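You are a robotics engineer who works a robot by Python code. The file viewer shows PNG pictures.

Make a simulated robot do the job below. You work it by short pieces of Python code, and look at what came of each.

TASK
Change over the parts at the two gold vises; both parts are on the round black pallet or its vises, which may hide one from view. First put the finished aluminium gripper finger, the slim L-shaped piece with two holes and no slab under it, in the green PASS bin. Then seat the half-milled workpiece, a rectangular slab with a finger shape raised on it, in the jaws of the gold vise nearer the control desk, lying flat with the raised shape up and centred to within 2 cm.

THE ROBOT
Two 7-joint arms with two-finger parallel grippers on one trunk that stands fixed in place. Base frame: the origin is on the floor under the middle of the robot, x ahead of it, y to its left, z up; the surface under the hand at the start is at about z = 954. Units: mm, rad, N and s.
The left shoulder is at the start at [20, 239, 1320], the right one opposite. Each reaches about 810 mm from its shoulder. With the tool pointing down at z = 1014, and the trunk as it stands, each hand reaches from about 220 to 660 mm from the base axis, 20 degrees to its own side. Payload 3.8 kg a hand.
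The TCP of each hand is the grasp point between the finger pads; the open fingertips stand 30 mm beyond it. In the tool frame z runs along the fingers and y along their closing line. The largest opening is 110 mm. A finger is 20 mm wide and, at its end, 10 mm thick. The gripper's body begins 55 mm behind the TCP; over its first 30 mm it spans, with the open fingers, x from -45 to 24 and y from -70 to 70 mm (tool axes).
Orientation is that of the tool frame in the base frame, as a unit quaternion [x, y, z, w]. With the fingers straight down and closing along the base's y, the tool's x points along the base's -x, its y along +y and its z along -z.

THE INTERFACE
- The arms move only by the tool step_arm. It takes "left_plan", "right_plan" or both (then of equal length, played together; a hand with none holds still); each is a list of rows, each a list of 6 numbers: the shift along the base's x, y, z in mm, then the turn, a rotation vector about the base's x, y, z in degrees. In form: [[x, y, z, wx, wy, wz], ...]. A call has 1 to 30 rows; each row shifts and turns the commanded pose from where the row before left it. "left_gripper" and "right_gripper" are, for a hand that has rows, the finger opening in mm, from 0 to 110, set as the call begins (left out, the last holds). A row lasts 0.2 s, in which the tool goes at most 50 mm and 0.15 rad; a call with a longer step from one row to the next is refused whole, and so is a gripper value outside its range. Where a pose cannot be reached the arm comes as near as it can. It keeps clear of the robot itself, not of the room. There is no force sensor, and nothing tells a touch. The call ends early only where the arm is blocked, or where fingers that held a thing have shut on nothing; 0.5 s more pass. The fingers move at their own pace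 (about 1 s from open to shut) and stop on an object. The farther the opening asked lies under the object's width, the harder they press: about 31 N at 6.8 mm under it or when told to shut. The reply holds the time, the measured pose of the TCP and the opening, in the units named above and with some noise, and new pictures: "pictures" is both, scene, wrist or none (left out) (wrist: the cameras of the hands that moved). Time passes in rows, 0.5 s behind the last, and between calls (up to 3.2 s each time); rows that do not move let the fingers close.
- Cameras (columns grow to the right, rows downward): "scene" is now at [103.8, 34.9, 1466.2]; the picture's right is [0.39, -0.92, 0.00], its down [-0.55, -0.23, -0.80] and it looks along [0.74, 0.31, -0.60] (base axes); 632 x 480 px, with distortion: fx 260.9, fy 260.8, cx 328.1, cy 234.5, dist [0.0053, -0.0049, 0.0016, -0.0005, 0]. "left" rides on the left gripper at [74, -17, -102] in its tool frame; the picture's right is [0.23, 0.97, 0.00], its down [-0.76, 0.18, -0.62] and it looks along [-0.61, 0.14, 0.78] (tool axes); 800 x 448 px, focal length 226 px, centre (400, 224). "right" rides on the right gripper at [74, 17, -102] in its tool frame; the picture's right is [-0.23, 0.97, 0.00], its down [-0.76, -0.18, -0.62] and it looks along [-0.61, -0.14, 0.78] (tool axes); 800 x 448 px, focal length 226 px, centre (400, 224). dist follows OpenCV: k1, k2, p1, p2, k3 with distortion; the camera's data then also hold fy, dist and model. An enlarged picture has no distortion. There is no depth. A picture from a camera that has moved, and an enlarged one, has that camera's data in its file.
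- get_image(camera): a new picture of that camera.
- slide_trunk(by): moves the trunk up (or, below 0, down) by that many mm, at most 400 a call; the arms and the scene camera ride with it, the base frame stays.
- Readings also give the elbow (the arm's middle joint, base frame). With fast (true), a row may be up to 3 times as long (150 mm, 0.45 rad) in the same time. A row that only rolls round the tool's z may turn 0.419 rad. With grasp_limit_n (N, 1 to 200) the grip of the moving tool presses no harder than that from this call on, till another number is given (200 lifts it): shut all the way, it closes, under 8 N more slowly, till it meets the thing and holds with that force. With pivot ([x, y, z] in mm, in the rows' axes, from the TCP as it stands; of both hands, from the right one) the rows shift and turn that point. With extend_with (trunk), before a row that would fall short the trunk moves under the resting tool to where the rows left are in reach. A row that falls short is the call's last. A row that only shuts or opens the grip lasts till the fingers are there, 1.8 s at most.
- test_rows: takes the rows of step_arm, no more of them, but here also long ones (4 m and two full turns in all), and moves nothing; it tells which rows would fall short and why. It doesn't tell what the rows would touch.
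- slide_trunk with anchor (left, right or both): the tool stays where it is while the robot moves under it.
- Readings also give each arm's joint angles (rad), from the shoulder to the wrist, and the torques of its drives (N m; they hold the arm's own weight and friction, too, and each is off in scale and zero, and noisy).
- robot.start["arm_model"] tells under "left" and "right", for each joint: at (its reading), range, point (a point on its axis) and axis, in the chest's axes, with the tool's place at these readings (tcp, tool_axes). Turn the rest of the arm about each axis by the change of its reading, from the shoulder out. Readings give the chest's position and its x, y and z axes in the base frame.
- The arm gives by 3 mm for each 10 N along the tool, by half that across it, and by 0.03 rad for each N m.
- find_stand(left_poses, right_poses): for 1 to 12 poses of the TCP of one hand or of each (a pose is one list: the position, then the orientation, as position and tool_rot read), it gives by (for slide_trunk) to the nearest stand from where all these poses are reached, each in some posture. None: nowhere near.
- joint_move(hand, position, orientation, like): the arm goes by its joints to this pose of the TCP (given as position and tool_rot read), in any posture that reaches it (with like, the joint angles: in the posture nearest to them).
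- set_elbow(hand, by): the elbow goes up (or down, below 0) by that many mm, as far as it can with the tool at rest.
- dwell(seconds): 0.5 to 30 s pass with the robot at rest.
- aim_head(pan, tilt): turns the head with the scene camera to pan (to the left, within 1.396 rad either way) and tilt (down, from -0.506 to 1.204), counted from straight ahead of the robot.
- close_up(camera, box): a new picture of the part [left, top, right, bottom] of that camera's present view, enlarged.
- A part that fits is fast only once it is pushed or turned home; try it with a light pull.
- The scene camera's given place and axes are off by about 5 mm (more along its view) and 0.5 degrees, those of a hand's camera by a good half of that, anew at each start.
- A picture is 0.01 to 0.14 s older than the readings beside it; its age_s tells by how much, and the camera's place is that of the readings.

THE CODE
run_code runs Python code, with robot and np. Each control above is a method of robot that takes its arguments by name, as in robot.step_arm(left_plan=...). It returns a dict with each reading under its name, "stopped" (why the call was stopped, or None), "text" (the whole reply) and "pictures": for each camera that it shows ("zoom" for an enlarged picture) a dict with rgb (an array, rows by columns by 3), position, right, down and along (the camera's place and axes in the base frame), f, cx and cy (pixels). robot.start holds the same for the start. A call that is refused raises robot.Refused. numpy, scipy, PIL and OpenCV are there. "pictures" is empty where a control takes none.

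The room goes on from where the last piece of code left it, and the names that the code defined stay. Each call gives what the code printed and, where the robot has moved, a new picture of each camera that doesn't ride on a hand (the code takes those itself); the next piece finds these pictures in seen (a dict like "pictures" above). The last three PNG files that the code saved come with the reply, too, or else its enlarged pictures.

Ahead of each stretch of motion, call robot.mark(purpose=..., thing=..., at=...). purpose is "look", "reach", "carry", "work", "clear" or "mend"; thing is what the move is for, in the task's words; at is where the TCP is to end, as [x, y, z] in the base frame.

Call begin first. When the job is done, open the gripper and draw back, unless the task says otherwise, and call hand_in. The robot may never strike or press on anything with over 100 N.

Request:
begin()

```text
The code runs in /workdir/runs/start0.
t: 0.0
left_position: [349.4, 322.8, 1236.8]
left_tool_rot: [0.0, 1.0, 0.001, 0.0]
left_gripper_width: 109.8
left_joint angles: [-0.405, 2.131, 0.515, 2.119, 2.037, -1.349, 0.75]
left_joint torques: [9.08, 7.4, 5.76, -3.28, 0.01, -0.12, 0.05]
left_elbow: [114.8, 502.9, 1480.3]
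right_position: [476.9, -93.8, 1304.5]
right_tool_rot: [0.001, 1.0, 0.002, 0.0]
right_gripper_width: 109.9
right_joint angles: [2.056, 0.379, -1.758, 1.415, -1.129, 1.641, -2.129]
right_joint torques: [17.25, 0.84, 6.08, -3.16, -0.01, -0.05, -0.11]
right_elbow: [295.5, -329.9, 1458.1]
trunk travel left (down, up): [-417.0, 153.0]
chest position: [0.1, -0.5, 1320.5]
chest axes: [[1.0, -0.0004, 0.0], [0.0004, 1.0, 0.0], [0.0, 0.0, 1.0]]
head pan, tilt: [0.4, 0.644]
at 0 s; pictures: scene
```

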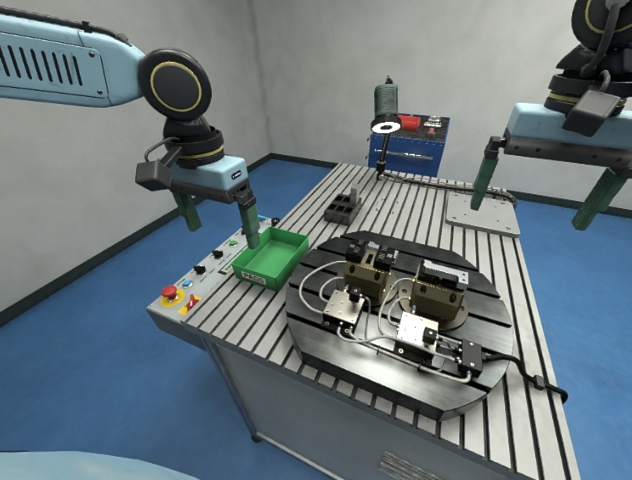

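```python
from PIL import Image
import json
print(robot.start.keys())
print(robot.start['arm_model'])
p=robot.start['pictures']['scene']; print({k:v for k,v in p.items() if k!='rgb'})
z=robot.close_up(camera='scene',box=[320,220,490,350])
Z1=z['pictures']['zoom']; print({k:v for k,v in Z1.items() if k!='rgb'},Z1['rgb'].shape)
Image.fromarray(Z1['rgb']).save('z1.png')
L0=robot.get_image(camera='left')['pictures']['left'];R0=robot.get_image(camera='right')['pictures']['right']
Image.fromarray(L0['rgb']).save('l0.png');Image.fromarray(R0['rgb']).save('r0.png')
```

```text
dict_keys(['stopped', 'text', 't', 'left_position', 'left_tool_rot', 'left_gripper_width', 'left_joint angles', 'left_joint torques', 'left_elbow', 'right_position', 'right_tool_rot', 'right_gripper_width', 'right_joint angles', 'right_joint torques', 'right_elbow', 'trunk travel left (down, up)', 'chest position', 'chest axes', 'head pan, tilt', 'pictures', 'arm_model'])
{'left': {'at': [-0.40474, 2.1314, 0.51557, 2.11883, 2.03645, -1.34931, 0.75119], 'range': [[-1.15192, 2.96706], [-0.40143, 2.56563], [-2.56563, 2.56563], [0.03491, 2.51327], [-2.86234, 2.86234], [-2.00713, 2.00713], [-3.00197, 3.00197]], 'point': [[20.0, 169.8, 0.0], [20.0, 238.8, 0.0], [40.3, 320.7, 47.3], [116.0, 504.1, 158.8], [204.2, 458.1, 150.9], [348.6, 323.6, 106.5], [348.7, 323.6, 51.5]], 'axis': [[0.0, -1.0, 0.0], [0.9192, 0.0, -0.3938], [-0.2094, -0.8469, -0.4887], [0.163, 0.4626, -0.8715], [-0.7139, 0.665, 0.2194], [-0.6817, -0.7316, -0.0006], [-0.0007, -0.0003, 1.0]], 'slides': [False, False, False, False, False, False, False], 'tcp': [348.8, 323.6, -83.5], 'tool_axes': [[-1.0, -0.0011, -0.0007], [-0.0011, 1.0, 0.0003], [0.0007, 0.0003, -1.0]]}, 'right': {'at': [2.05582, 0.37874, -1.75737, 1.41511, -1.12888, 1.64148, -2.12983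], 'range': [[-1.15192, 2.96706], [-0.40143, 2.56563], [-2.56563, 2.56563], [0.03491, 2.51327], [-2.86234, 2.86234], [-2.00713, 2.00713], [-3.00197, 3.00197]], 'point': [[20.0, -169.8, 0.0], [20.0, -238.8, 0.0], [99.5, -274.6, 41.9], [297.1, -331.0, 139.8], [369.7, -265.5, 159.4], [477.1, -94.6, 174.0], [477.1, -94.5, 119.0]], 'axis': [[0.0, -1.0, 0.0], [0.4663, 0.0, -0.8847], [0.822, -0.3697, 0.4332], [-0.3975, 0.1723, 0.9013], [0.5304, 0.8447, 0.0724], [-0.8469, 0.5318, -0.0007], [0.0016, 0.0012, -1.0]], 'slides': [False, False, False, False, False, False, False], 'tcp': [477.4, -94.4, -16.0], 'tool_axes': [[-1.0, 0.0017, -0.0016], [0.0017, 1.0, 0.0012], [0.0016, 0.0012, -1.0]]}}
{'position': array([ 103.8,   34.9, 1466.2]), 'right': array([ 0.3893, -0.9211,  0.    ]), 'down': array([-0.5529, -0.2337, -0.7998]), 'along': array([ 0.7367,  0.3114, -0.6002]), 'f': 260.9, 'cx': 328.1, 'cy': 234.5, 'fy': 260.8, 'dist': array([ 0.0053, -0.0049,  0.0016, -0.0005,  0.    ]), 'model': 'radial', 'age_s': 0.125}
{'position': array([ 103.8,   34.9, 1466.2]), 'right': array([ 0.3893, -0.9211,  0.    ]), 'down': array([-0.5529, -0.2337, -0.7998]), 'along': array([ 0.7367,  0.3114, -0.6002]), 'f': 961.6, 'cx': 32.4, 'cy': 54.0, 'age_s': 0.125} (479, 632, 3)
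at 0 s; pictures: z1.png, l0.png, r0.png
```

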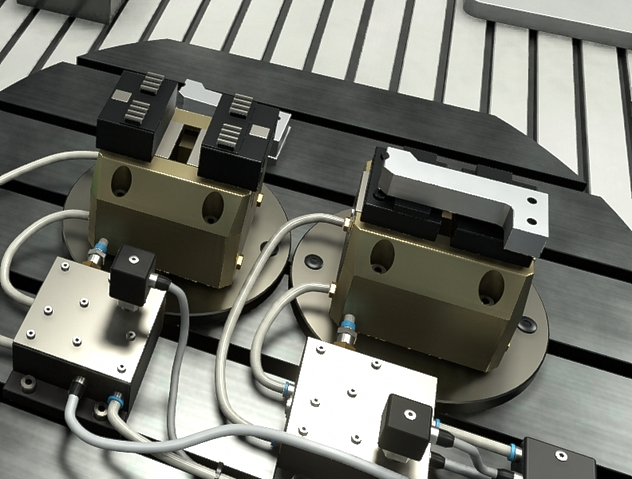

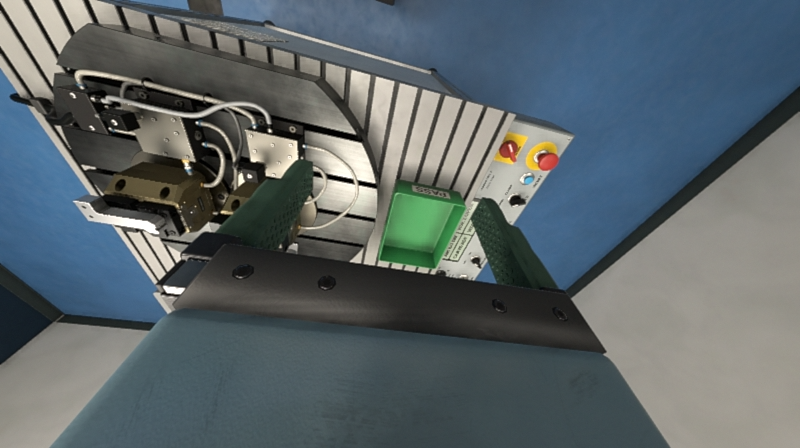

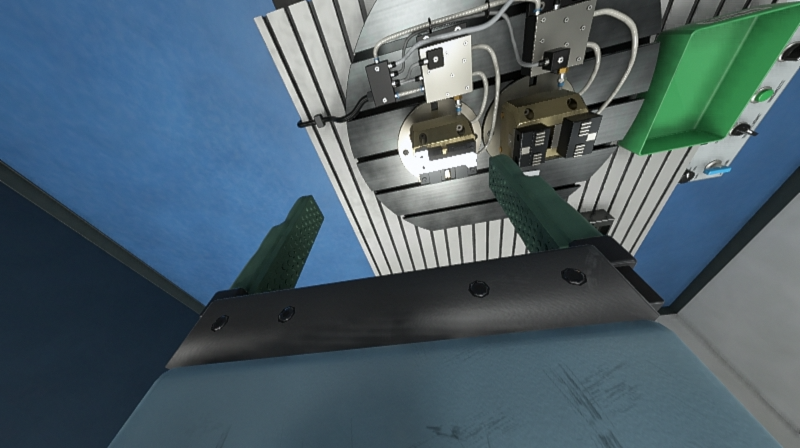

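```python
def cu(cam,box,name):
    z=robot.close_up(camera=cam,box=box)['pictures']['zoom']
    Image.fromarray(z['rgb']).save(name+'.png')
    print(name,{k:v for k,v in z.items() if k!='rgb'},z['rgb'].shape)
    return z
S_f=cu('scene',[405,245,485,305],'sf')
R_f=cu('right',[390,120,510,190],'rf')
L_f=cu('left',[60,160,220,250],'lf')
```

```text
sf {'position': array([ 103.8,   34.9, 1466.2]), 'right': array([ 0.3893, -0.9211,  0.    ]), 'down': array([-0.5529, -0.2337, -0.7998]), 'along': array([ 0.7367,  0.3114, -0.6002]), 'f': 2060.9, 'cx': -606.6, 'cy': -79.4, 'age_s': 0.125} (479, 632, 3)
rf {'position': array([ 403.9,  -77.8, 1405.7]), 'right': array([0.2297, 0.9733, 0.0016]), 'down': array([ 0.7594, -0.1802,  0.6252]), 'along': array([ 0.6087, -0.1423, -0.7805]), 'f': 1448.9, 'cx': 80.0, 'cy': 665.6, 'age_s': 0.12} (448, 800, 3)
lf {'position': array([ 275.4,  306.4, 1338.6]), 'right': array([-2.270e-01,  9.739e-01, -6.000e-04]), 'down': array([0.7613, 0.1778, 0.6237]), 'along': array([ 0.6075,  0.141 , -0.7817]), 'f': 1126.9, 'cx': 1694.2, 'cy': 318.6, 'age_s': 0.122} (448, 800, 3)
at 0 s; pictures: sf.png, rf.png, lf.png
```

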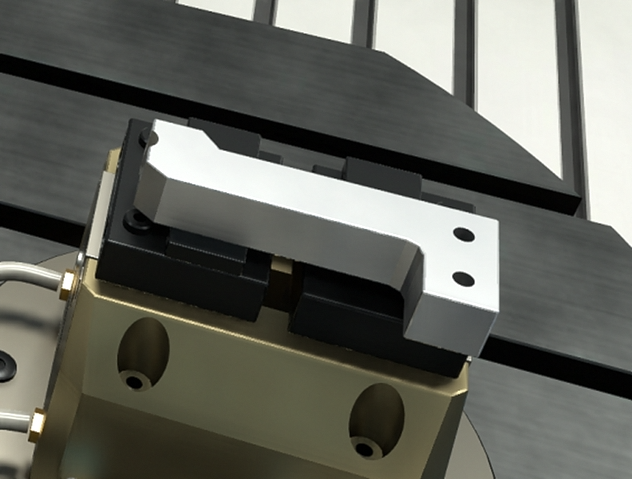

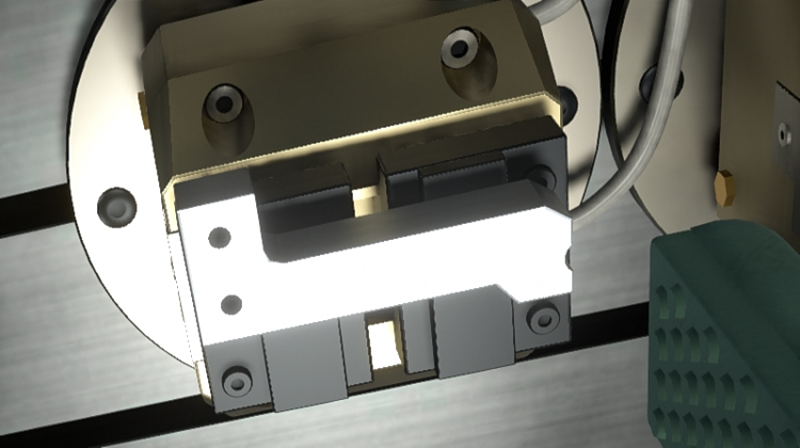

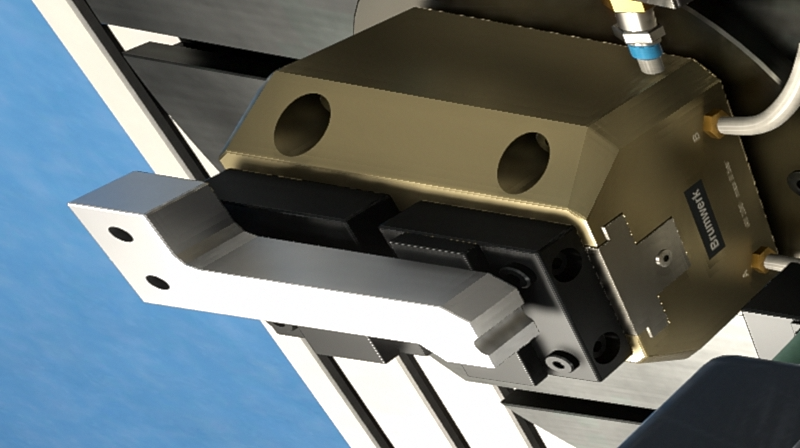

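```python
S_v=cu('scene',[335,228,415,288],'sv')
R_v=cu('right',[490,100,630,185],'rv')
L_v=cu('left',[220,190,360,270],'lv')
```

```text
sv {'position': array([ 103.8,   34.9, 1466.2]), 'right': array([ 0.3893, -0.9211,  0.    ]), 'down': array([-0.5529, -0.2337, -0.7998]), 'along': array([ 0.7367,  0.3114, -0.6002]), 'f': 2060.9, 'cx': -54.4, 'cy': 54.0, 'age_s': 0.125} (479, 632, 3)
rv {'position': array([ 403.9,  -77.8, 1405.7]), 'right': array([0.2297, 0.9733, 0.0016]), 'down': array([ 0.7594, -0.1802,  0.6252]), 'along': array([ 0.6087, -0.1423, -0.7805]), 'f': 1193.2, 'cx': -443.3, 'cy': 653.6, 'age_s': 0.12} (448, 800, 3)
lv {'position': array([ 275.4,  306.4, 1338.6]), 'right': array([-2.270e-01,  9.739e-01, -6.000e-04]), 'down': array([0.7613, 0.1778, 0.6237]), 'along': array([ 0.6075,  0.141 , -0.7817]), 'f': 1267.8, 'cx': 1016.0, 'cy': 190.4, 'age_s': 0.122} (448, 800, 3)
at 0 s; pictures: sv.png, rv.png, lv.png
```

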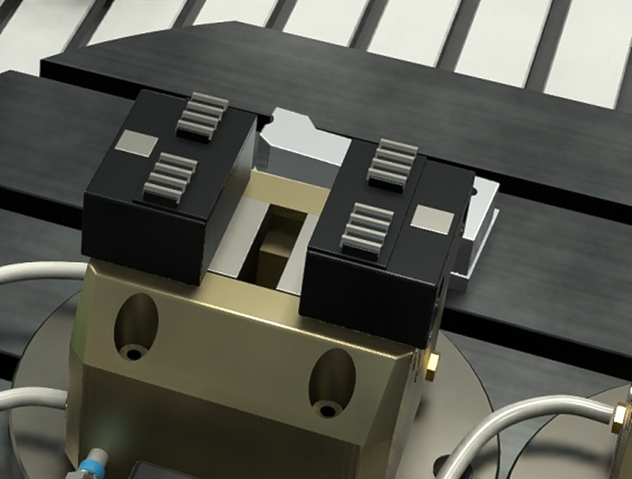

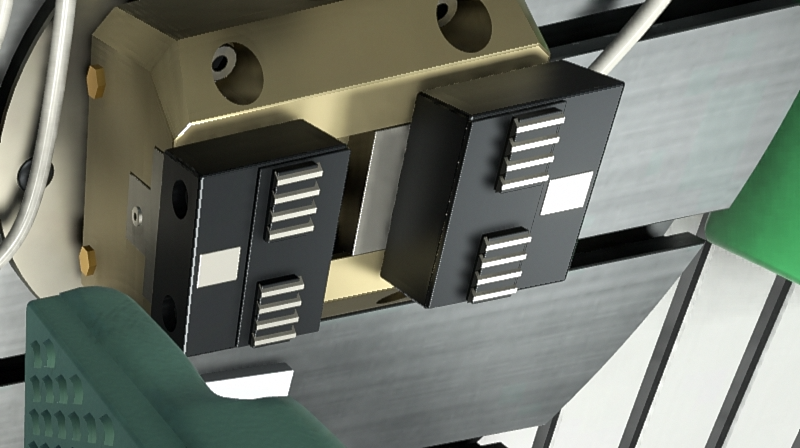

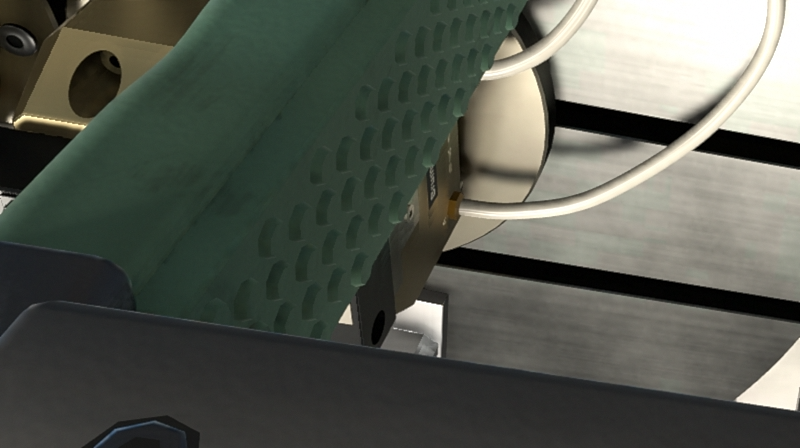

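```python
import cv2
def ray(P,uv):
    u,v=uv
    if 'dist' in P:
        K=np.array([[P['f'],0,P['cx']],[0,P.get('fy',P['f']),P['cy']],[0,0,1]])
        x,y=cv2.undistortPoints(np.array([[[u,v]]],float),K,np.array(P['dist'],float))[0,0]
    else:
        x=(u-P['cx'])/P['f'];y=(v-P['cy'])/P['f']
    d=np.array(P['along'])+x*np.array(P['right'])+y*np.array(P['down'])
    return np.array(P['position'],float),d/np.linalg.norm(d)
def tri(*obs):
    A=np.zeros((3,3));b=np.zeros(3);rs=[]
    for P,uv in obs:
        o,d=ray(P,uv);M=np.eye(3)-np.outer(d,d);A+=M;b+=M@o;rs.append((o,M))
    X=np.linalg.solve(A,b)
    return X.round(1),[round(float(np.linalg.norm(M@(X-o))),1) for o,M in rs]
def onz(P,uv,z):
    o,d=ray(P,uv);return (o+d*(z-o[2])/d[2]).round(1)
def proj(P,X):
    d=np.array(X,float)-np.array(P['position']);z=d@P['along']
    return np.array([P['cx']+P['f']*(d@P['right'])/z,P['cy']+P['f']*(d@P['down'])/z])
for n,s,r,l in [('holefar',(464,234),(231,304),(157,282)),('holenear',(464,279),(219,237),(121,234)),('nr',(499,312),(177,212),(69,204)),('fr',(499,220),(203,345),(143,302)),('tipfar',(155,120),(571,293),(490,368)),('nl',(424,294),(252,195),(146,214)),('near shaft l',(166,177),(545,207),(441,307))]:
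    print(n,tri((S_f,s),(R_f,r),(L_f,l)),tri((R_f,r),(L_f,l)),tri((S_f,s),(R_f,r)))
print('bottom nr',tri((S_f,(480,358)),(L_f,(136,171))))
print('vise')
for n,s,r in [('sqL',(136,143),(567,192)),('sqR',(432,219),(218,266)),('Lnl',(83,192),(624,83)),('Lnr',(206,221),(470,115)),('Rnl',(305,247),(349,148)),('Rnr',(438,285),(200,177)),('Lfl',(141,89),(567,282)),('Lfr',(257,114),(427,307)),('Rfl',(352,139),(320,331))]:
    print(n,tri((S_v,s),(R_v,r)))
S_b=cu('scene',[220,215,330,300],'sb')
L_b=cu('left',[350,170,510,280],'lb')
R_b=cu('right',[600,0,800,170],'rb')
```

```text
holefar (array([ 558.8,  -74.5, 1082.1]), [1.6, 2.4, 1.6]) (array([ 559.1,  -75.7, 1081.8]), [1.9, 1.9]) (array([ 558.1,  -74.7, 1081.7]), [1.9, 1.9])
holenear (array([ 541.9,  -74.5, 1082. ]), [1.4, 2.5, 1.7]) (array([ 542.2,  -75.6, 1081.7]), [1.9, 1.9]) (array([ 540.9,  -74.7, 1081.9]), [1.8, 1.8])
nr (array([ 534. ,  -82.8, 1081.5]), [1.5, 2.5, 1.8]) (array([ 534.3,  -84. , 1081.2]), [2.0, 2.0]) (array([ 533.1,  -83. , 1081.3]), [1.9, 1.9])
fr (array([ 568. ,  -82.9, 1082. ]), [1.5, 2.6, 1.8]) (array([ 568.3,  -84.1, 1081.6]), [2.0, 2.0]) (array([ 567. ,  -83. , 1081.8]), [1.9, 1.9])
tipfar (array([ 573.9,    4.2, 1082. ]), [1.6, 1.6, 1.5]) (array([ 574.2,    3.3, 1082.2]), [1.3, 1.3]) (array([ 575.1,    4.5, 1079.2]), [1.2, 1.2])
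nl (array([ 534.1,  -65.6, 1080.8]), [1.4, 2.2, 1.6]) (array([ 534.4,  -66.7, 1080.6]), [1.7, 1.7]) (array([ 533.5,  -65.8, 1080.2]), [1.6, 1.6])
near shaft l (array([ 5.5180e+02, -1.0000e+00,  1.0813e+03]), [1.2, 1.8, 1.4]) (array([ 552. ,   -1.8, 1081.3]), [1.4, 1.4]) (array([ 5.5180e+02, -9.0000e-01,  1.0801e+03]), [1.3, 1.3])
bottom nr (array([ 534.5,  -81.9, 1065.3]), [0.9, 0.9])
vise
sqL (array([ 571.8,  170. , 1069.3]), [0.1, 0.1])
sqR (array([ 572.2,   79.3, 1068.8]), [0.8, 0.8])
Lnl (array([ 545.2,  177.3, 1068.3]), [0.2, 0.2])
Lnr (array([ 543.8,  139. , 1070.6]), [0.8, 0.8])
Rnl (array([ 546.1,  110.1, 1068.9]), [0.7, 0.7])
Rnr (array([ 544.7,   71.6, 1069.2]), [0.9, 0.9])
Lfl (array([ 600.4,  178.1, 1067.6]), [0.3, 0.3])
Lfr (array([ 598.6,  139.5, 1069.8]), [0.6, 0.6])
Rfl (array([ 599.2,  110.1, 1069.3]), [0.2, 0.2])
sb {'position': array([ 103.8,   34.9, 1466.2]), 'right': array([ 0.3893, -0.9211,  0.    ]), 'down': array([-0.5529, -0.2337, -0.7998]), 'along': array([ 0.7367,  0.3114, -0.6002]), 'f': 1469.3, 'cx': 614.8, 'cy': 110.3, 'age_s': 0.125} (479, 632, 3)
lb {'position': array([ 275.4,  306.4, 1338.6]), 'right': array([-2.270e-01,  9.739e-01, -6.000e-04]), 'down': array([0.7613, 0.1778, 0.6237]), 'along': array([ 0.6075,  0.141 , -0.7817]), 'f': 922.0, 'cx': 277.8, 'cy': 219.9, 'age_s': 0.122} (448, 800, 3)
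rb {'position': array([ 403.9,  -77.8, 1405.7]), 'right': array([0.2297, 0.9733, 0.0016]), 'down': array([ 0.7594, -0.1802,  0.6252]), 'along': array([ 0.6087, -0.1423, -0.7805]), 'f': 596.6, 'cx': -254.1, 'cy': 590.3, 'age_s': 0.12} (448, 800, 3)
at 0 s; pictures: sb.png, lb.png, rb.png
```

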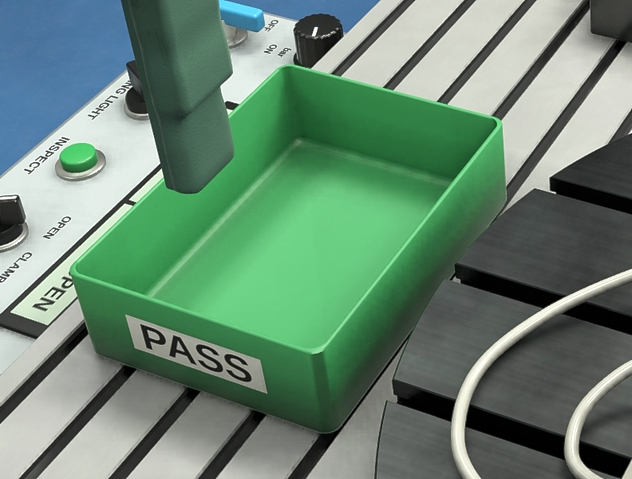

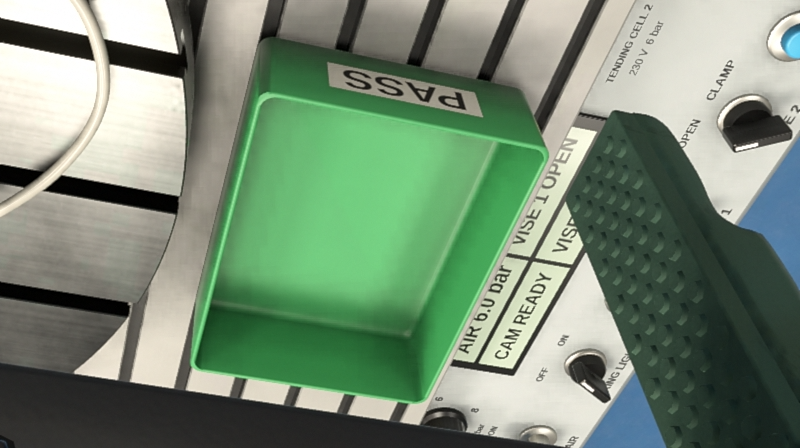

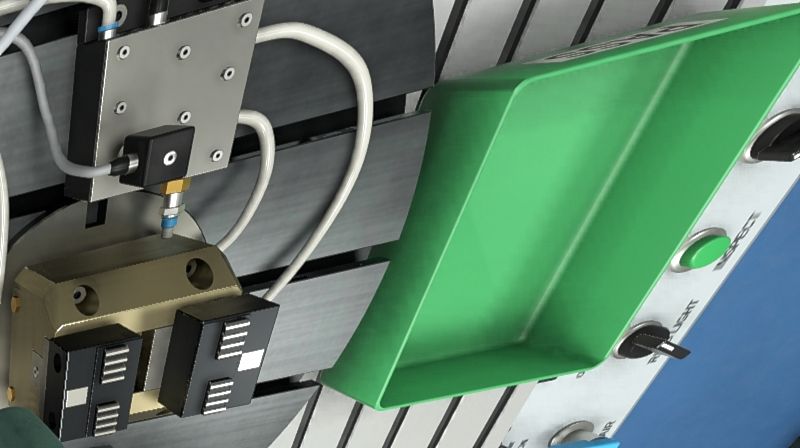

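```python
print('nr',tri((S_b,(319,353)),(L_b,(262,94)),(R_b,(518,82))))
print('nl',tri((S_b,(72,270)),(L_b,(546,150))))
print('fl',tri((S_b,(284,65)),(L_b,(422,402)),(R_b,(599,367))))
print('fr',tri((S_b,(502,118)),(L_b,(194,368)),(R_b,(378,409))))
print('floor fl',tri((S_b,(299,141)),(L_b,(408,333)),(R_b,(524,341))))
print('bot nr',tri((S_b,(332,433)),(L_b,(264,39))))
print('pallet',tri((S_b,(455,265)),(R_b,(399,240)),(L_b,(181,201))))
print('pallet',tri((S_b,(551,178)),(L_b,(131,303))))
S_w=cu('scene',[360,235,410,272],'sw')
L_w=cu('left',[270,230,320,262],'lw')
S_d=cu('scene',[140,200,300,330],'sd')
```

```text
nr (array([491.8, 348.7, 966. ]), [0.8, 1.6, 1.0])
nl (array([492.8, 491.6, 965.1]), [0.5, 0.5])
fl (array([686.7, 494.1, 964.3]), [1.3, 1.0, 1.8])
fr (array([686.1, 350.5, 965.9]), [0.5, 0.3, 0.2])
floor fl (array([681.5, 489.1, 912.4]), [1.4, 1.6, 2.9])
bot nr (array([495.1, 350.5, 906.1]), [1.1, 1.1])
pallet (array([566.5, 320.4, 963.8]), [3.9, 2.7, 2.6])
pallet (array([655.4, 307. , 956. ]), [3.1, 3.1])
sw {'position': array([ 103.8,   34.9, 1466.2]), 'right': array([ 0.3893, -0.9211,  0.    ]), 'down': array([-0.5529, -0.2337, -0.7998]), 'along': array([ 0.7367,  0.3114, -0.6002]), 'f': 3299.5, 'cx': -403.6, 'cy': -0.5, 'age_s': 0.125} (479, 632, 3)
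lw {'position': array([ 275.4,  306.4, 1338.6]), 'right': array([-2.270e-01,  9.739e-01, -6.000e-04]), 'down': array([0.7613, 0.1778, 0.6237]), 'along': array([ 0.6075,  0.141 , -0.7817]), 'f': 3169.4, 'cx': 1870.0, 'cy': -84.0, 'age_s': 0.122} (448, 800, 3)
sd {'position': array([ 103.8,   34.9, 1466.2]), 'right': array([ 0.3893, -0.9211,  0.    ]), 'down': array([-0.5529, -0.2337, -0.7998]), 'along': array([ 0.7367,  0.3114, -0.6002]), 'f': 961.0, 'cx': 713.1, 'cy': 127.7, 'age_s': 0.125} (479, 632, 3)
at 0 s; pictures: sw.png, lw.png, sd.png
```

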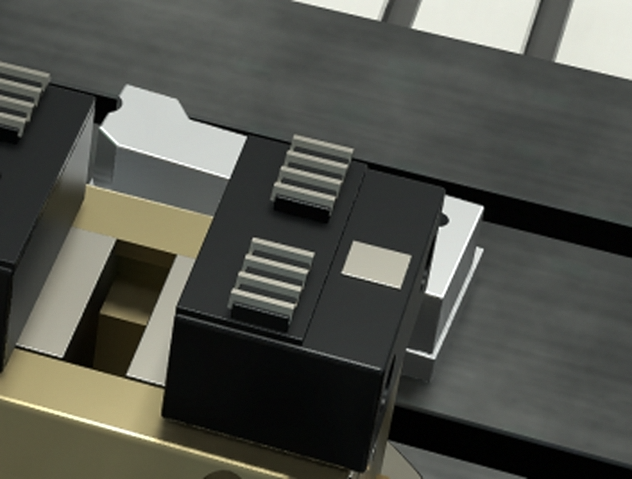

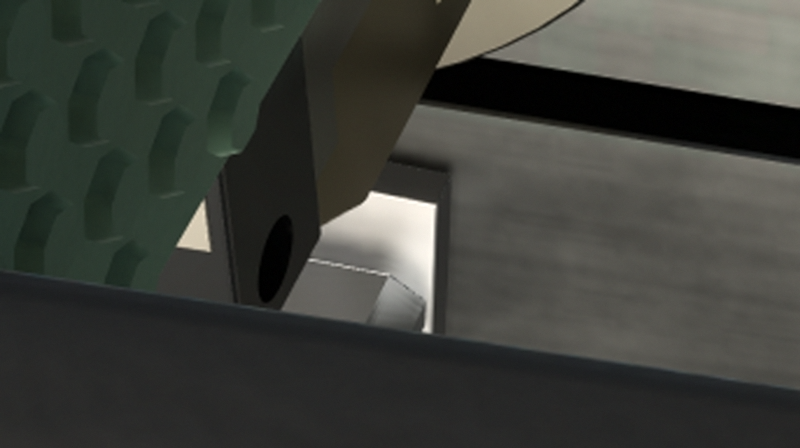

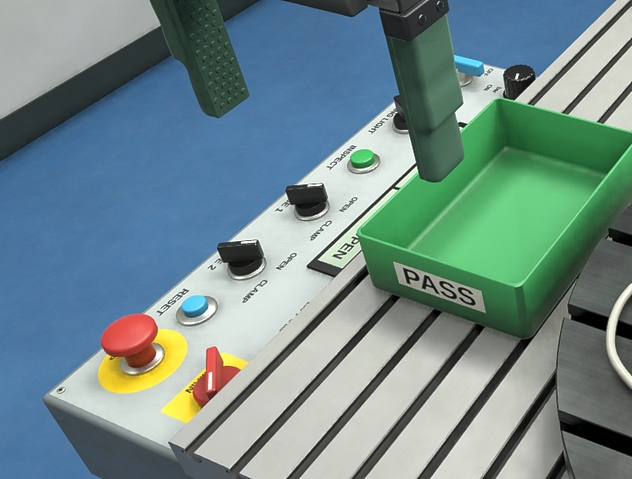

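```python
for n,uv,z in [('slab nr bottom',(430,381),954),('slab nr top',(434,357),960),('slab fr top',(483,249),960),('raised fr',(484,207),976),('raised nr',(442,296),976),('tip far',(127,86),976),('tip near',(116,146),976)]:
    print(n,onz(S_w,uv,z))
print('L slab nl top',onz(L_w,(436,204),960),'bot',onz(L_w,(449,172),954))
print('R',onz(R_v,(293,370),960),onz(R_v,(292,362),954))
S_j1=cu('scene',[342,235,374,261],'sj1')
S_j2=cu('scene',[368,241,400,267],'sj2')
R_j=cu('right',[512,108,608,168],'rj')
```

```text
slab nr bottom [674.   73.1 954. ]
slab nr top [675.4  73.4 960. ]
slab fr top [716.4  70.3 960. ]
raised fr [711.7  71.8 976. ]
raised nr [677.7  74.5 976. ]
tip far [723.1 158.9 976. ]
tip near [700.2 155.2 976. ]
L slab nl top [682.5 158.3 960. ] bot [680.9 158.4 954. ]
R [677.6 162.9 960. ] [677.5 165.2 954. ]
sj1 {'position': array([ 103.8,   34.9, 1466.2]), 'right': array([ 0.3893, -0.9211,  0.    ]), 'down': array([-0.5529, -0.2337, -0.7998]), 'along': array([ 0.7367,  0.3114, -0.6002]), 'f': 3926.0, 'cx': -134.2, 'cy': 36.3, 'age_s': 0.125} (479, 632, 3)
sj2 {'position': array([ 103.8,   34.9, 1466.2]), 'right': array([ 0.3893, -0.9211,  0.    ]), 'down': array([-0.5529, -0.2337, -0.7998]), 'along': array([ 0.7367,  0.3114, -0.6002]), 'f': 3926.0, 'cx': -524.9, 'cy': -53.7, 'age_s': 0.125} (479, 632, 3)
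rj {'position': array([ 403.9,  -77.8, 1405.7]), 'right': array([0.2297, 0.9733, 0.0016]), 'down': array([ 0.7594, -0.1802,  0.6252]), 'along': array([ 0.6087, -0.1423, -0.7805]), 'f': 1690.4, 'cx': -794.7, 'cy': 866.1, 'age_s': 0.12} (448, 800, 3)
at 0 s; pictures: sj1.png, sj2.png, rj.png
```

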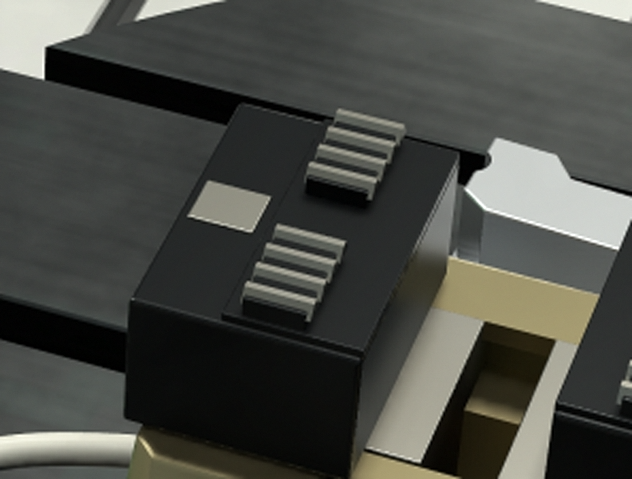

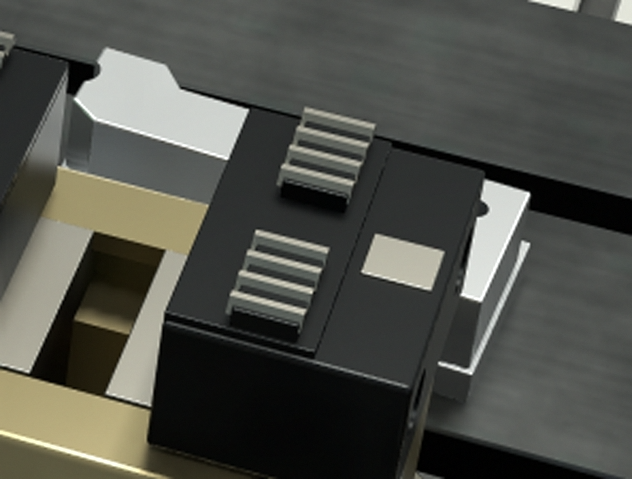

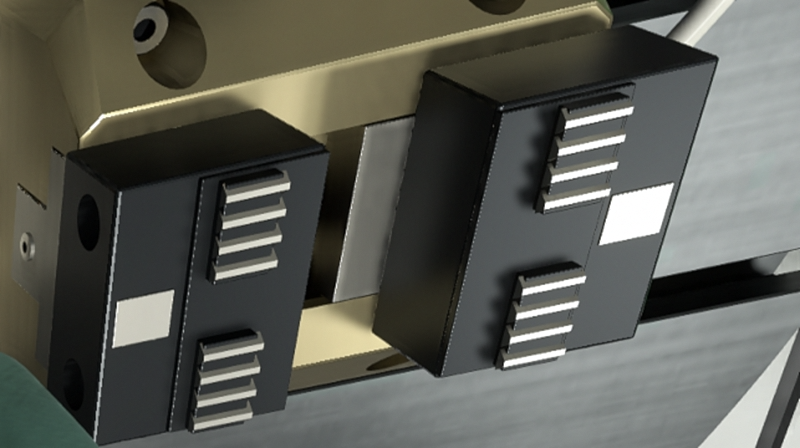

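```python
for n,P,s,r in [('L near l',S_j1,(245,286),(633,108)),('L near r',S_j1,(313,300),(565,120)),('L far l',S_j1,(337,111),(565,351)),('L far r',S_j1,(405,125),(503,364)),
 ('R near l',S_j2,(232,295),(290,181)),('R near r',S_j2,(305,311),(225,192)),('R far l',S_j2,(304,110),(251,415)),('R far r',S_j2,(375,126),(193,427)),
 ('sqL nl',S_j1,(189,218),(673,183)),('sqL nr',S_j1,(254,232),(610,196)),('sqL fl',S_j1,(208,181),(660,231)),('sqL fr',S_j1,(271,195),(600,245)),
 ('sqR nl',S_j2,(362,274),(174,289)),('sqR nr',S_j2,(434,290),(117,301)),('sqR fl',S_j2,(375,234),(169,335)),('sqR fr',S_j2,(444,250),(113,347)),
 ('stepR near',S_j2,(316,350),(201,178)),('stepL near',S_j1,(223,316),(634,85)),('jawR near l',S_j2,(166,315),(328,153)),('jawL near r',S_j1,(361,350),(499,108))]:
    print(n,tri((P,s),(R_j,r)))
```

```text
L near l (array([ 548.2,  159.7, 1074.8]), [0.0, 0.0])
L near r (array([ 547.8,  148.4, 1075.3]), [0.6, 0.6])
L far l (array([ 596. ,  160. , 1074.2]), [0.0, 0.0])
L far r (array([ 596.1,  148.5, 1074.5]), [0.3, 0.3])
R near l (array([ 547.7,  100.4, 1075.1]), [0.5, 0.5])
R near r (array([ 547.1,   89. , 1075.7]), [1.1, 1.1])
R far l (array([ 596.7,  101. , 1073.4]), [0.4, 0.4])
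R far r (array([ 596.7,   89.6, 1073.6]), [0.6, 0.6])
sqL nl (array([ 567.4,  175.2, 1068.8]), [0.2, 0.2])
sqL nr (array([ 567.4,  164.2, 1069.2]), [0.2, 0.2])
sqL fl (array([ 576.7,  175.2, 1069.4]), [0.1, 0.1])
sqL fr (array([ 577. ,  164.6, 1069.4]), [0.1, 0.1])
sqR nl (array([ 567.5,   84.5, 1068.6]), [0.4, 0.4])
sqR nr (array([ 567.2,   73.5, 1069.2]), [0.6, 0.6])
sqR fl (array([ 577.2,   84.7, 1068.7]), [0.5, 0.5])
sqR fr (array([ 577.3,   74. , 1068.8]), [0.7, 0.7])
stepR near (array([ 545.3,   86.4, 1070.7]), [0.8, 0.8])
stepL near (array([ 546. ,  162.3, 1069.7]), [0.1, 0.1])
jawR near l (array([ 546.2,  109.5, 1069.3]), [0.3, 0.3])
jawL near r (array([ 544.9,  139.4, 1070.4]), [0.9, 0.9])
at 0 s; pictures: none, as the robot has not moved
```

```python
S_gl=cu('scene',[110,95,290,255],'sgl')
S_gr=cu('scene',[440,0,632,240],'sgr')
S_lamp=cu('scene',[310,60,530,230],'slamp')
S0=robot.start['pictures']['scene']
print(onz(S0,(380,178),906))
```

```text
sgl {'position': array([ 103.8,   34.9, 1466.2]), 'right': array([ 0.3893, -0.9211,  0.    ]), 'down': array([-0.5529, -0.2337, -0.7998]), 'along': array([ 0.7367,  0.3114, -0.6002]), 'f': 778.6, 'cx': 698.1, 'cy': 417.6, 'age_s': 0.125} (479, 632, 3)
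sgr {'position': array([ 103.8,   34.9, 1466.2]), 'right': array([ 0.3893, -0.9211,  0.    ]), 'down': array([-0.5529, -0.2337, -0.7998]), 'along': array([ 0.7367,  0.3114, -0.6002]), 'f': 509.7, 'cx': -24.6, 'cy': 468.1, 'age_s': 0.125} (479, 632, 3)
slamp {'position': array([ 103.8,   34.9, 1466.2]), 'right': array([ 0.3893, -0.9211,  0.    ]), 'down': array([-0.5529, -0.2337, -0.7998]), 'along': array([ 0.7367,  0.3114, -0.6002]), 'f': 730.6, 'cx': 57.5, 'cy': 491.3, 'age_s': 0.125} (479, 632, 3)
[1330.1  269.5  906. ]
at 0 s; pictures: sgl.png, sgr.png, slamp.png
```

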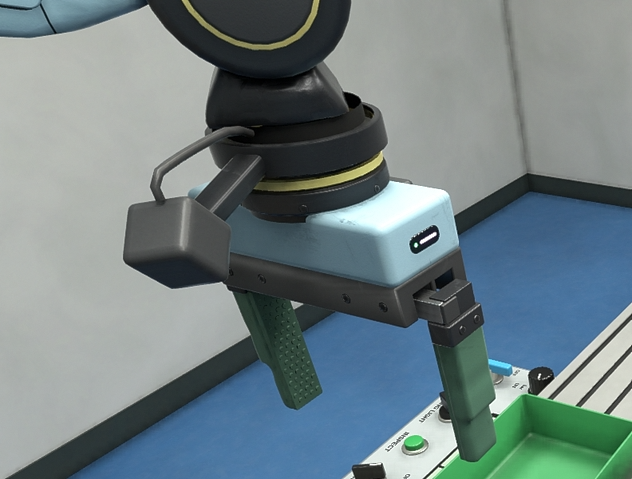

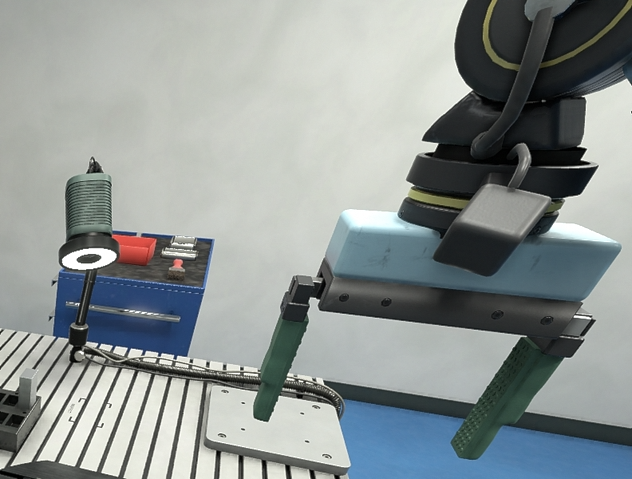

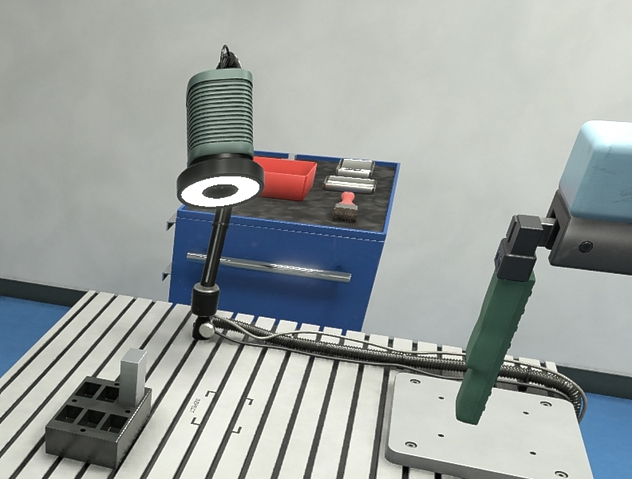

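```python
from scipy.spatial.transform import Rotation as Rot, Slerp
from PIL import ImageDraw
def drawbox(im,P,p,R,lo,hi,col):
    d=ImageDraw.Draw(im)
    c=[[x,y,z] for x in (lo[0],hi[0]) for y in (lo[1],hi[1]) for z in (lo[2],hi[2])]
    uv=[tuple(proj(P,p+R@np.array(k))) for k in c]
    for i in range(8):
        for b in (1,2,4):
            if not i&b: d.line([uv[i],uv[i|b]],fill=col)
st=robot.start
for P,h,n in [(S_gl,'left','a.png'),(S_gr,'right','b.png')]:
    im=Image.fromarray(P['rgb']).copy()
    p=np.array(st[h+'_position']);R=Rot.from_quat(st[h+'_tool_rot']).as_matrix()
    drawbox(im,P,p,R,(-45,-70,-85),(24,70,-55),'red')
    drawbox(im,P,p,R,(-10,55,0),(10,65,30),'yellow');drawbox(im,P,p,R,(-10,-65,0),(10,-55,30),'yellow')
    im.resize((1264,958)).save(n)
```

```text
at 0 s; pictures: a.png, b.png
```

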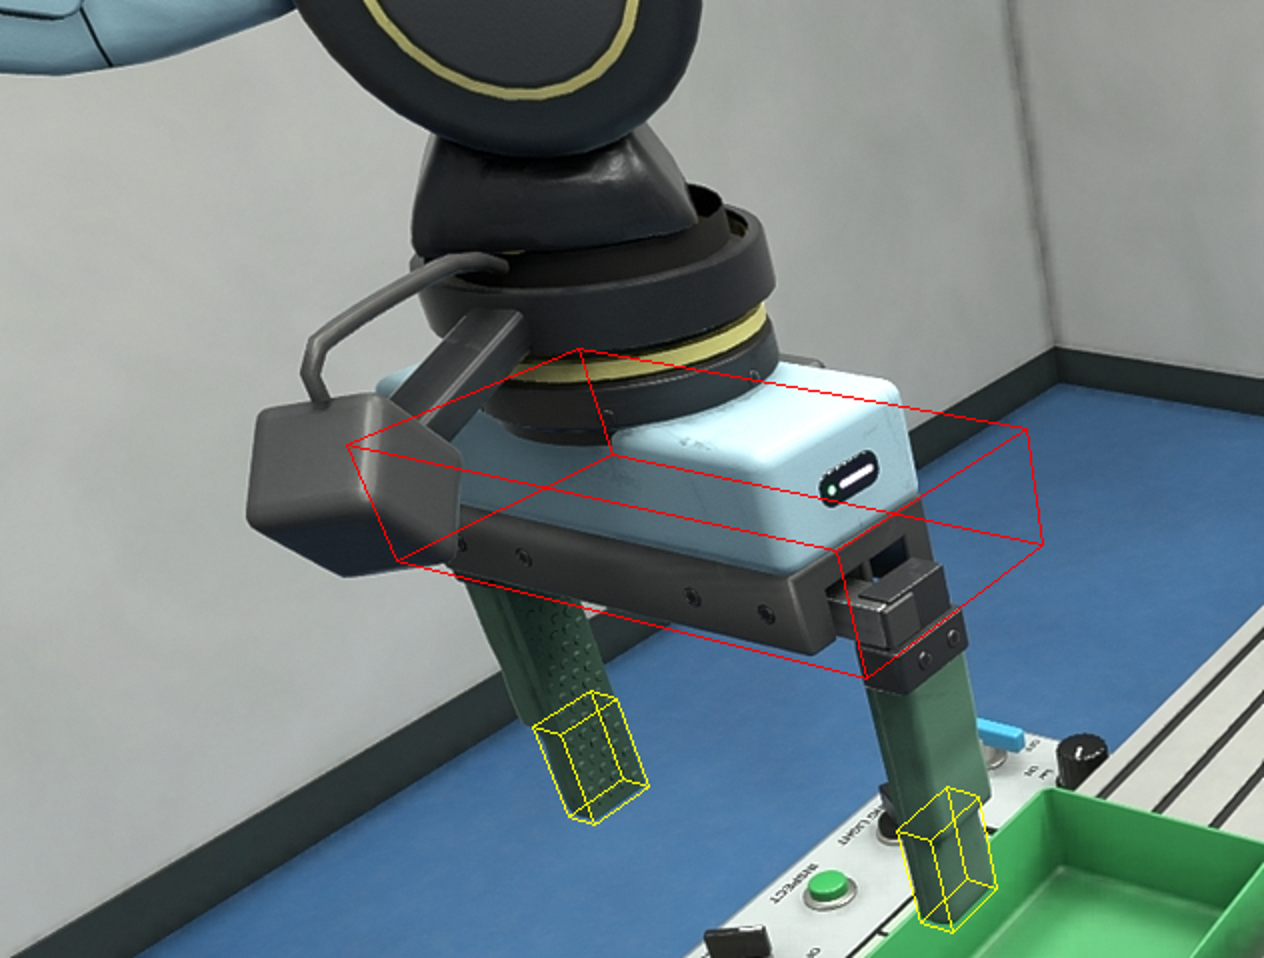

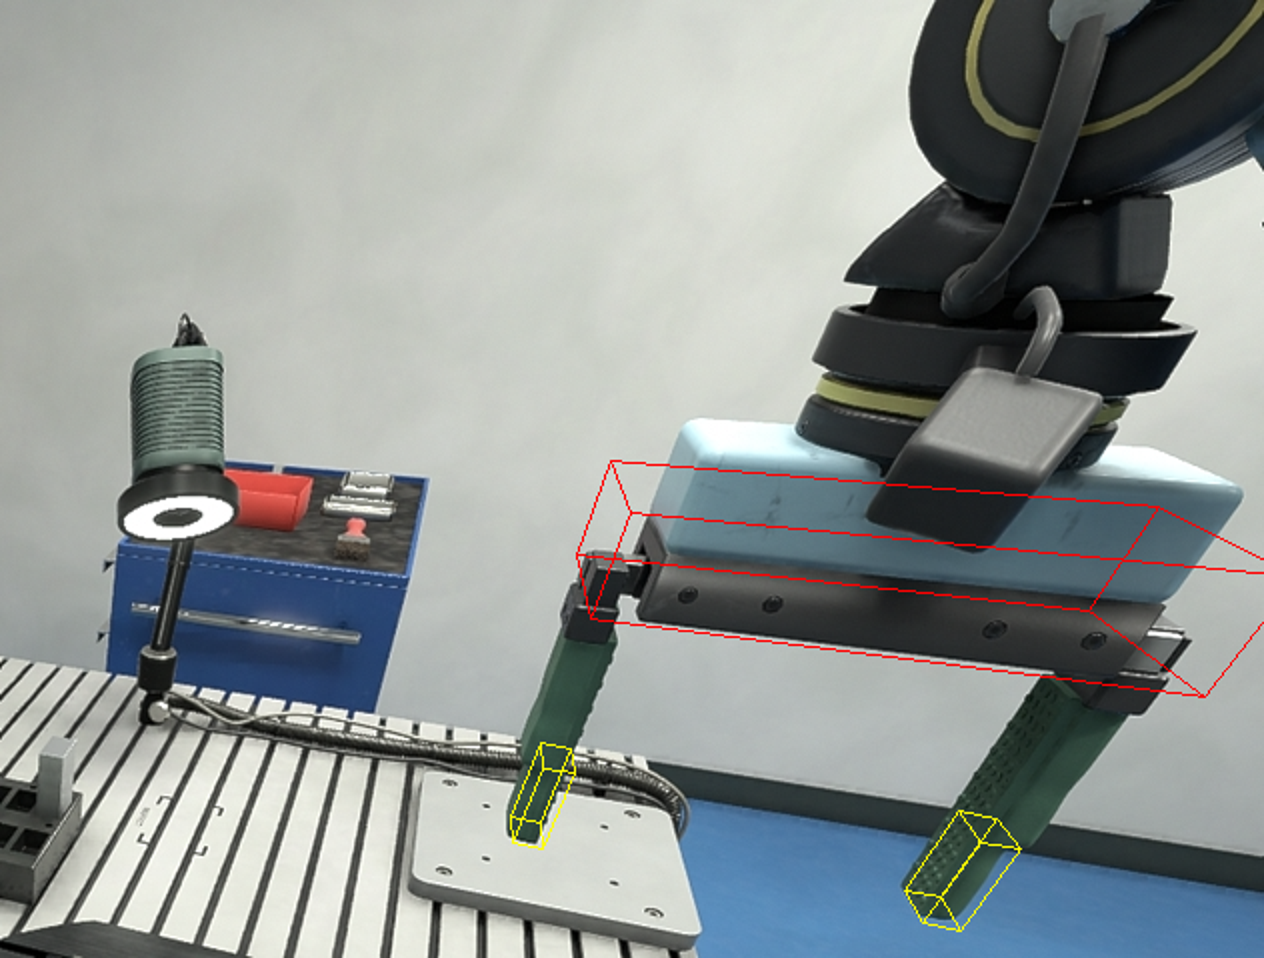

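```python
from scipy.optimize import least_squares
AM=robot.start['arm_model']
def fk(q,h='left',cz=1320.5,pts=False):
    m=AM[h];R=np.eye(3);t=np.zeros(3);P=[]
    for i in range(7):
        a=np.array(m['axis'][i]);a/=np.linalg.norm(a);p=np.array(m['point'][i])
        P.append(R@p+t)
        Ri=Rot.from_rotvec(a*(q[i]-m['at'][i])).as_matrix()
        t=R@(p-Ri@p)+t;R=R@Ri
    c=np.array([0.1,-0.5,cz])
    out=(R@np.array(m['tcp'])+t+c,R@np.array(m['tool_axes']).T)
    return out+(np.array(P)+c,) if pts else out
lim=np.array(AM['left']['range'])
Rd=np.diag([-1.,1,-1])
def rz(a):return Rot.from_euler('z',a,degrees=True).as_matrix()
def ry(a):return Rot.from_euler('y',a,degrees=True).as_matrix()
def rx(a):return Rot.from_euler('x',a,degrees=True).as_matrix()
def ik(p,R,q0,cz,w=0.01):
    def f(q):
        a,b=fk(q,cz=cz)
        return np.r_[(a-p),300*Rot.from_matrix(b@R.T).as_rotvec(),w*(q-q0)]
    s=least_squares(f,np.clip(q0,lim[:,0]+.011,lim[:,1]-.011),bounds=(lim[:,0]+.01,lim[:,1]-.01),max_nfev=80)
    return s.x,np.linalg.norm(s.fun[:6])
rng=np.random.default_rng(0)
def sols(p,R,cz,n=40):
    out=[]
    for k in range(n):
        q,e=ik(p,R,rng.uniform(lim[:,0],lim[:,1]),cz)
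        if e<0.5: out.append(q)
    return out
np.set_printoptions(suppress=True,precision=2,linewidth=160)
for q4 in (0.035,0.1,0.2,0.3,0.4,0.5,0.6,0.7):
    q=np.array(AM['left']['at']);q[3]=q4;P=fk(q,pts=True)[2];print(q4,np.linalg.norm(P[5]-P[1]))
Rw=rz(-4)@ry(-25)@rz(180)@Rd;print(Rw)
pw=np.array([706,116,963])-30*Rw[:,2]
for q in sorted(sols(pw,Rw,1180),key=lambda q:q[6]):print(q,fk(q,cz=1180,pts=True)[2][3])
print(robot.find_stand(left_poses=[list(pw)+list(Rot.from_matrix(Rw).as_quat())])['text'])
```

```text
0.035 620.9008634397574
0.1 622.144916627483
0.2 622.777568190097
0.3 621.8560555574435
0.4 619.382692981383
0.5 615.3636922947228
0.6 609.8091482163894
0.7 602.7330145263379
[[ 0.9  -0.07  0.42]
 [-0.06 -1.   -0.03]
 [ 0.42 -0.   -0.91]]
[ 1.38  0.09 -1.06  0.68  0.88 -1.32 -2.7 ] [ 340.47  241.63 1133.47]
[ 1.41  0.1  -1.15  0.68  0.96 -1.3  -2.68] [ 341.21  244.55 1139.24]
[ 1.81 -0.39  2.52  0.67  0.79  0.84 -0.14] [ 321.75  131.13 1228.33]
[ 1.81 -0.39  2.52  0.67  0.79  0.84 -0.14] [ 321.75  131.13 1228.33]
[ 1.81 -0.39  2.54  0.67  0.77  0.84 -0.13] [ 321.99  132.22 1229.22]
[ 1.24 -0.33  0.41  0.67  2.65  1.41 -0.05] [ 320.54  143.6  1105.29]
[ 1.35  0.07 -0.94  0.67 -2.37  1.35  0.41] [ 339.3   236.48 1125.93]
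[ 1.81 -0.02 -2.56  0.67 -0.78  0.84  0.41] [ 338.61  216.61 1233.78]
[ 1.39  0.09 -1.07  0.67 -2.25  1.32  0.44] [ 340.61  241.9  1134.46]
[ 1.4   0.1  -1.13  0.67 -2.2   1.3   0.45] [ 341.09  243.79 1138.18]
[ 1.43  0.11 -1.21  0.67 -2.12  1.27  0.47] [ 341.75  246.29 1144.11]
[ 1.75  0.05 -2.28  0.67 -1.1   0.92  0.49] [ 341.33  232.61 1219.92]
[ 1.47  0.12 -1.34  0.67 -2.    1.24  0.49] [ 342.58  249.09 1153.45]
[ 1.73  0.07 -2.2   0.67 -1.19  0.94  0.5 ] [ 341.96  236.6  1214.89]
[ 1.5   0.13 -1.46  0.67 -1.9   1.2   0.51] [ 343.1   250.53 1161.82]
by: None
at 0 s; pictures: scene
```

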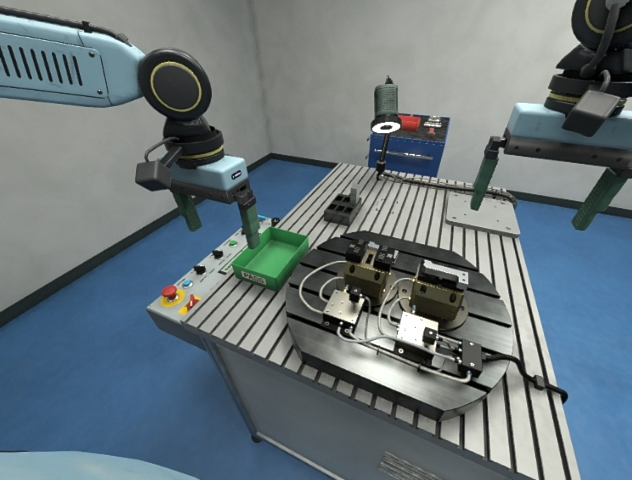

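```python
def pose(p,R):return [float(v) for v in list(p)+list(Rot.from_matrix(R).as_quat())]
for th in (22,25,27,30,33,36,40):
    for roll in (0,180):
        R=rz(-4)@ry(-th)@rz(roll)@Rd;p=np.array([706,116,963])-30*R[:,2]
        print(th,roll,p-190*R[:,2],robot.find_stand(left_poses=[pose(p,R)])['text'])
def row(p0,R0,p1,R1):return [float(v) for v in list(np.array(p1)-p0)+list(np.degrees(Rot.from_matrix(R1@R0.T).as_rotvec()))]
p0=np.array(st['left_position']);R0m=Rot.from_quat(st['left_tool_rot']).as_matrix()
for sg in (-1,1):
    Rf=rx(-15)@rz(90*sg)@Rd
    W=[(p0,R0m),(np.array([560,0,1170]),Rf),(np.array([560,-40,1103]),Rf),(np.array([560,0,1170]),Rf),(np.array([570,400,1170]),ry(-10)@rz(150*sg)@Rd),(pw+[-20,0,140+100],Rw),(pw+[0,0,140],Rw)]
    print(sg,robot.test_rows(left_plan=[row(*W[i],*W[i+1]) for i in range(len(W)-1)]))
```

```text
22 0 [ 623.79  121.75 1166.98] by: None
22 180 [ 623.79  121.75 1166.98] by: None
25 0 [ 613.25  122.49 1162.39] by: None
25 180 [ 613.25  122.49 1162.39] by: None
27 0 [ 606.37  122.97 1159.02] by: None
27 180 [ 606.37  122.97 1159.02] by: None
30 0 [ 596.27  123.67 1153.53] by: -100.0
30 180 [ 596.27  123.67 1153.53] by: -100.0
33 0 [ 586.47  124.36 1147.51] by: -100.0
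33 180 [ 586.47  124.36 1147.51] by: -100.0
36 0 [ 577.    125.02 1140.98] by: -100.0
36 180 [ 577.    125.02 1140.98] by: -100.0
40 0 [ 564.93  125.86 1131.53] by: -200.0
40 180 [ 564.93  125.86 1131.53] by: -200.0
-1 {'stopped': None, 'text': 'left hand would fall short: row 1, 2, 3, 4, 5, 6 (row 1: joint 1, 2 at its end (1 is at the shoulder); short by 154.0 mm and 0.611 rad; another posture of the arm reaches the last pose; with extend_with the robot looks for a place from which the rows are in reach)', 'left hand would fall short': 'row 1, 2, 3, 4, 5, 6 (row 1: joint 1, 2 at its end (1 is at the shoulder); short by 154.0 mm and 0.611 rad; another posture of the arm reaches the last pose; with extend_with the robot looks for a place from which the rows are in reach)', 'pictures': {}}
1 {'stopped': None, 'text': 'left hand would fall short: row 1, 2, 3, 4, 5, 6 (row 1: joint 1, 2 at its end (1 is at the shoulder); short by 168.0 mm and 0.663 rad; another posture of the arm reaches the last pose; with extend_with the robot looks for a place from which the rows are in reach)', 'left hand would fall short': 'row 1, 2, 3, 4, 5, 6 (row 1: joint 1, 2 at its end (1 is at the shoulder); short by 168.0 mm and 0.663 rad; another posture of the arm reaches the last pose; with extend_with the robot looks for a place from which the rows are in reach)', 'pictures': {}}
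at 0 s; pictures: scene
```

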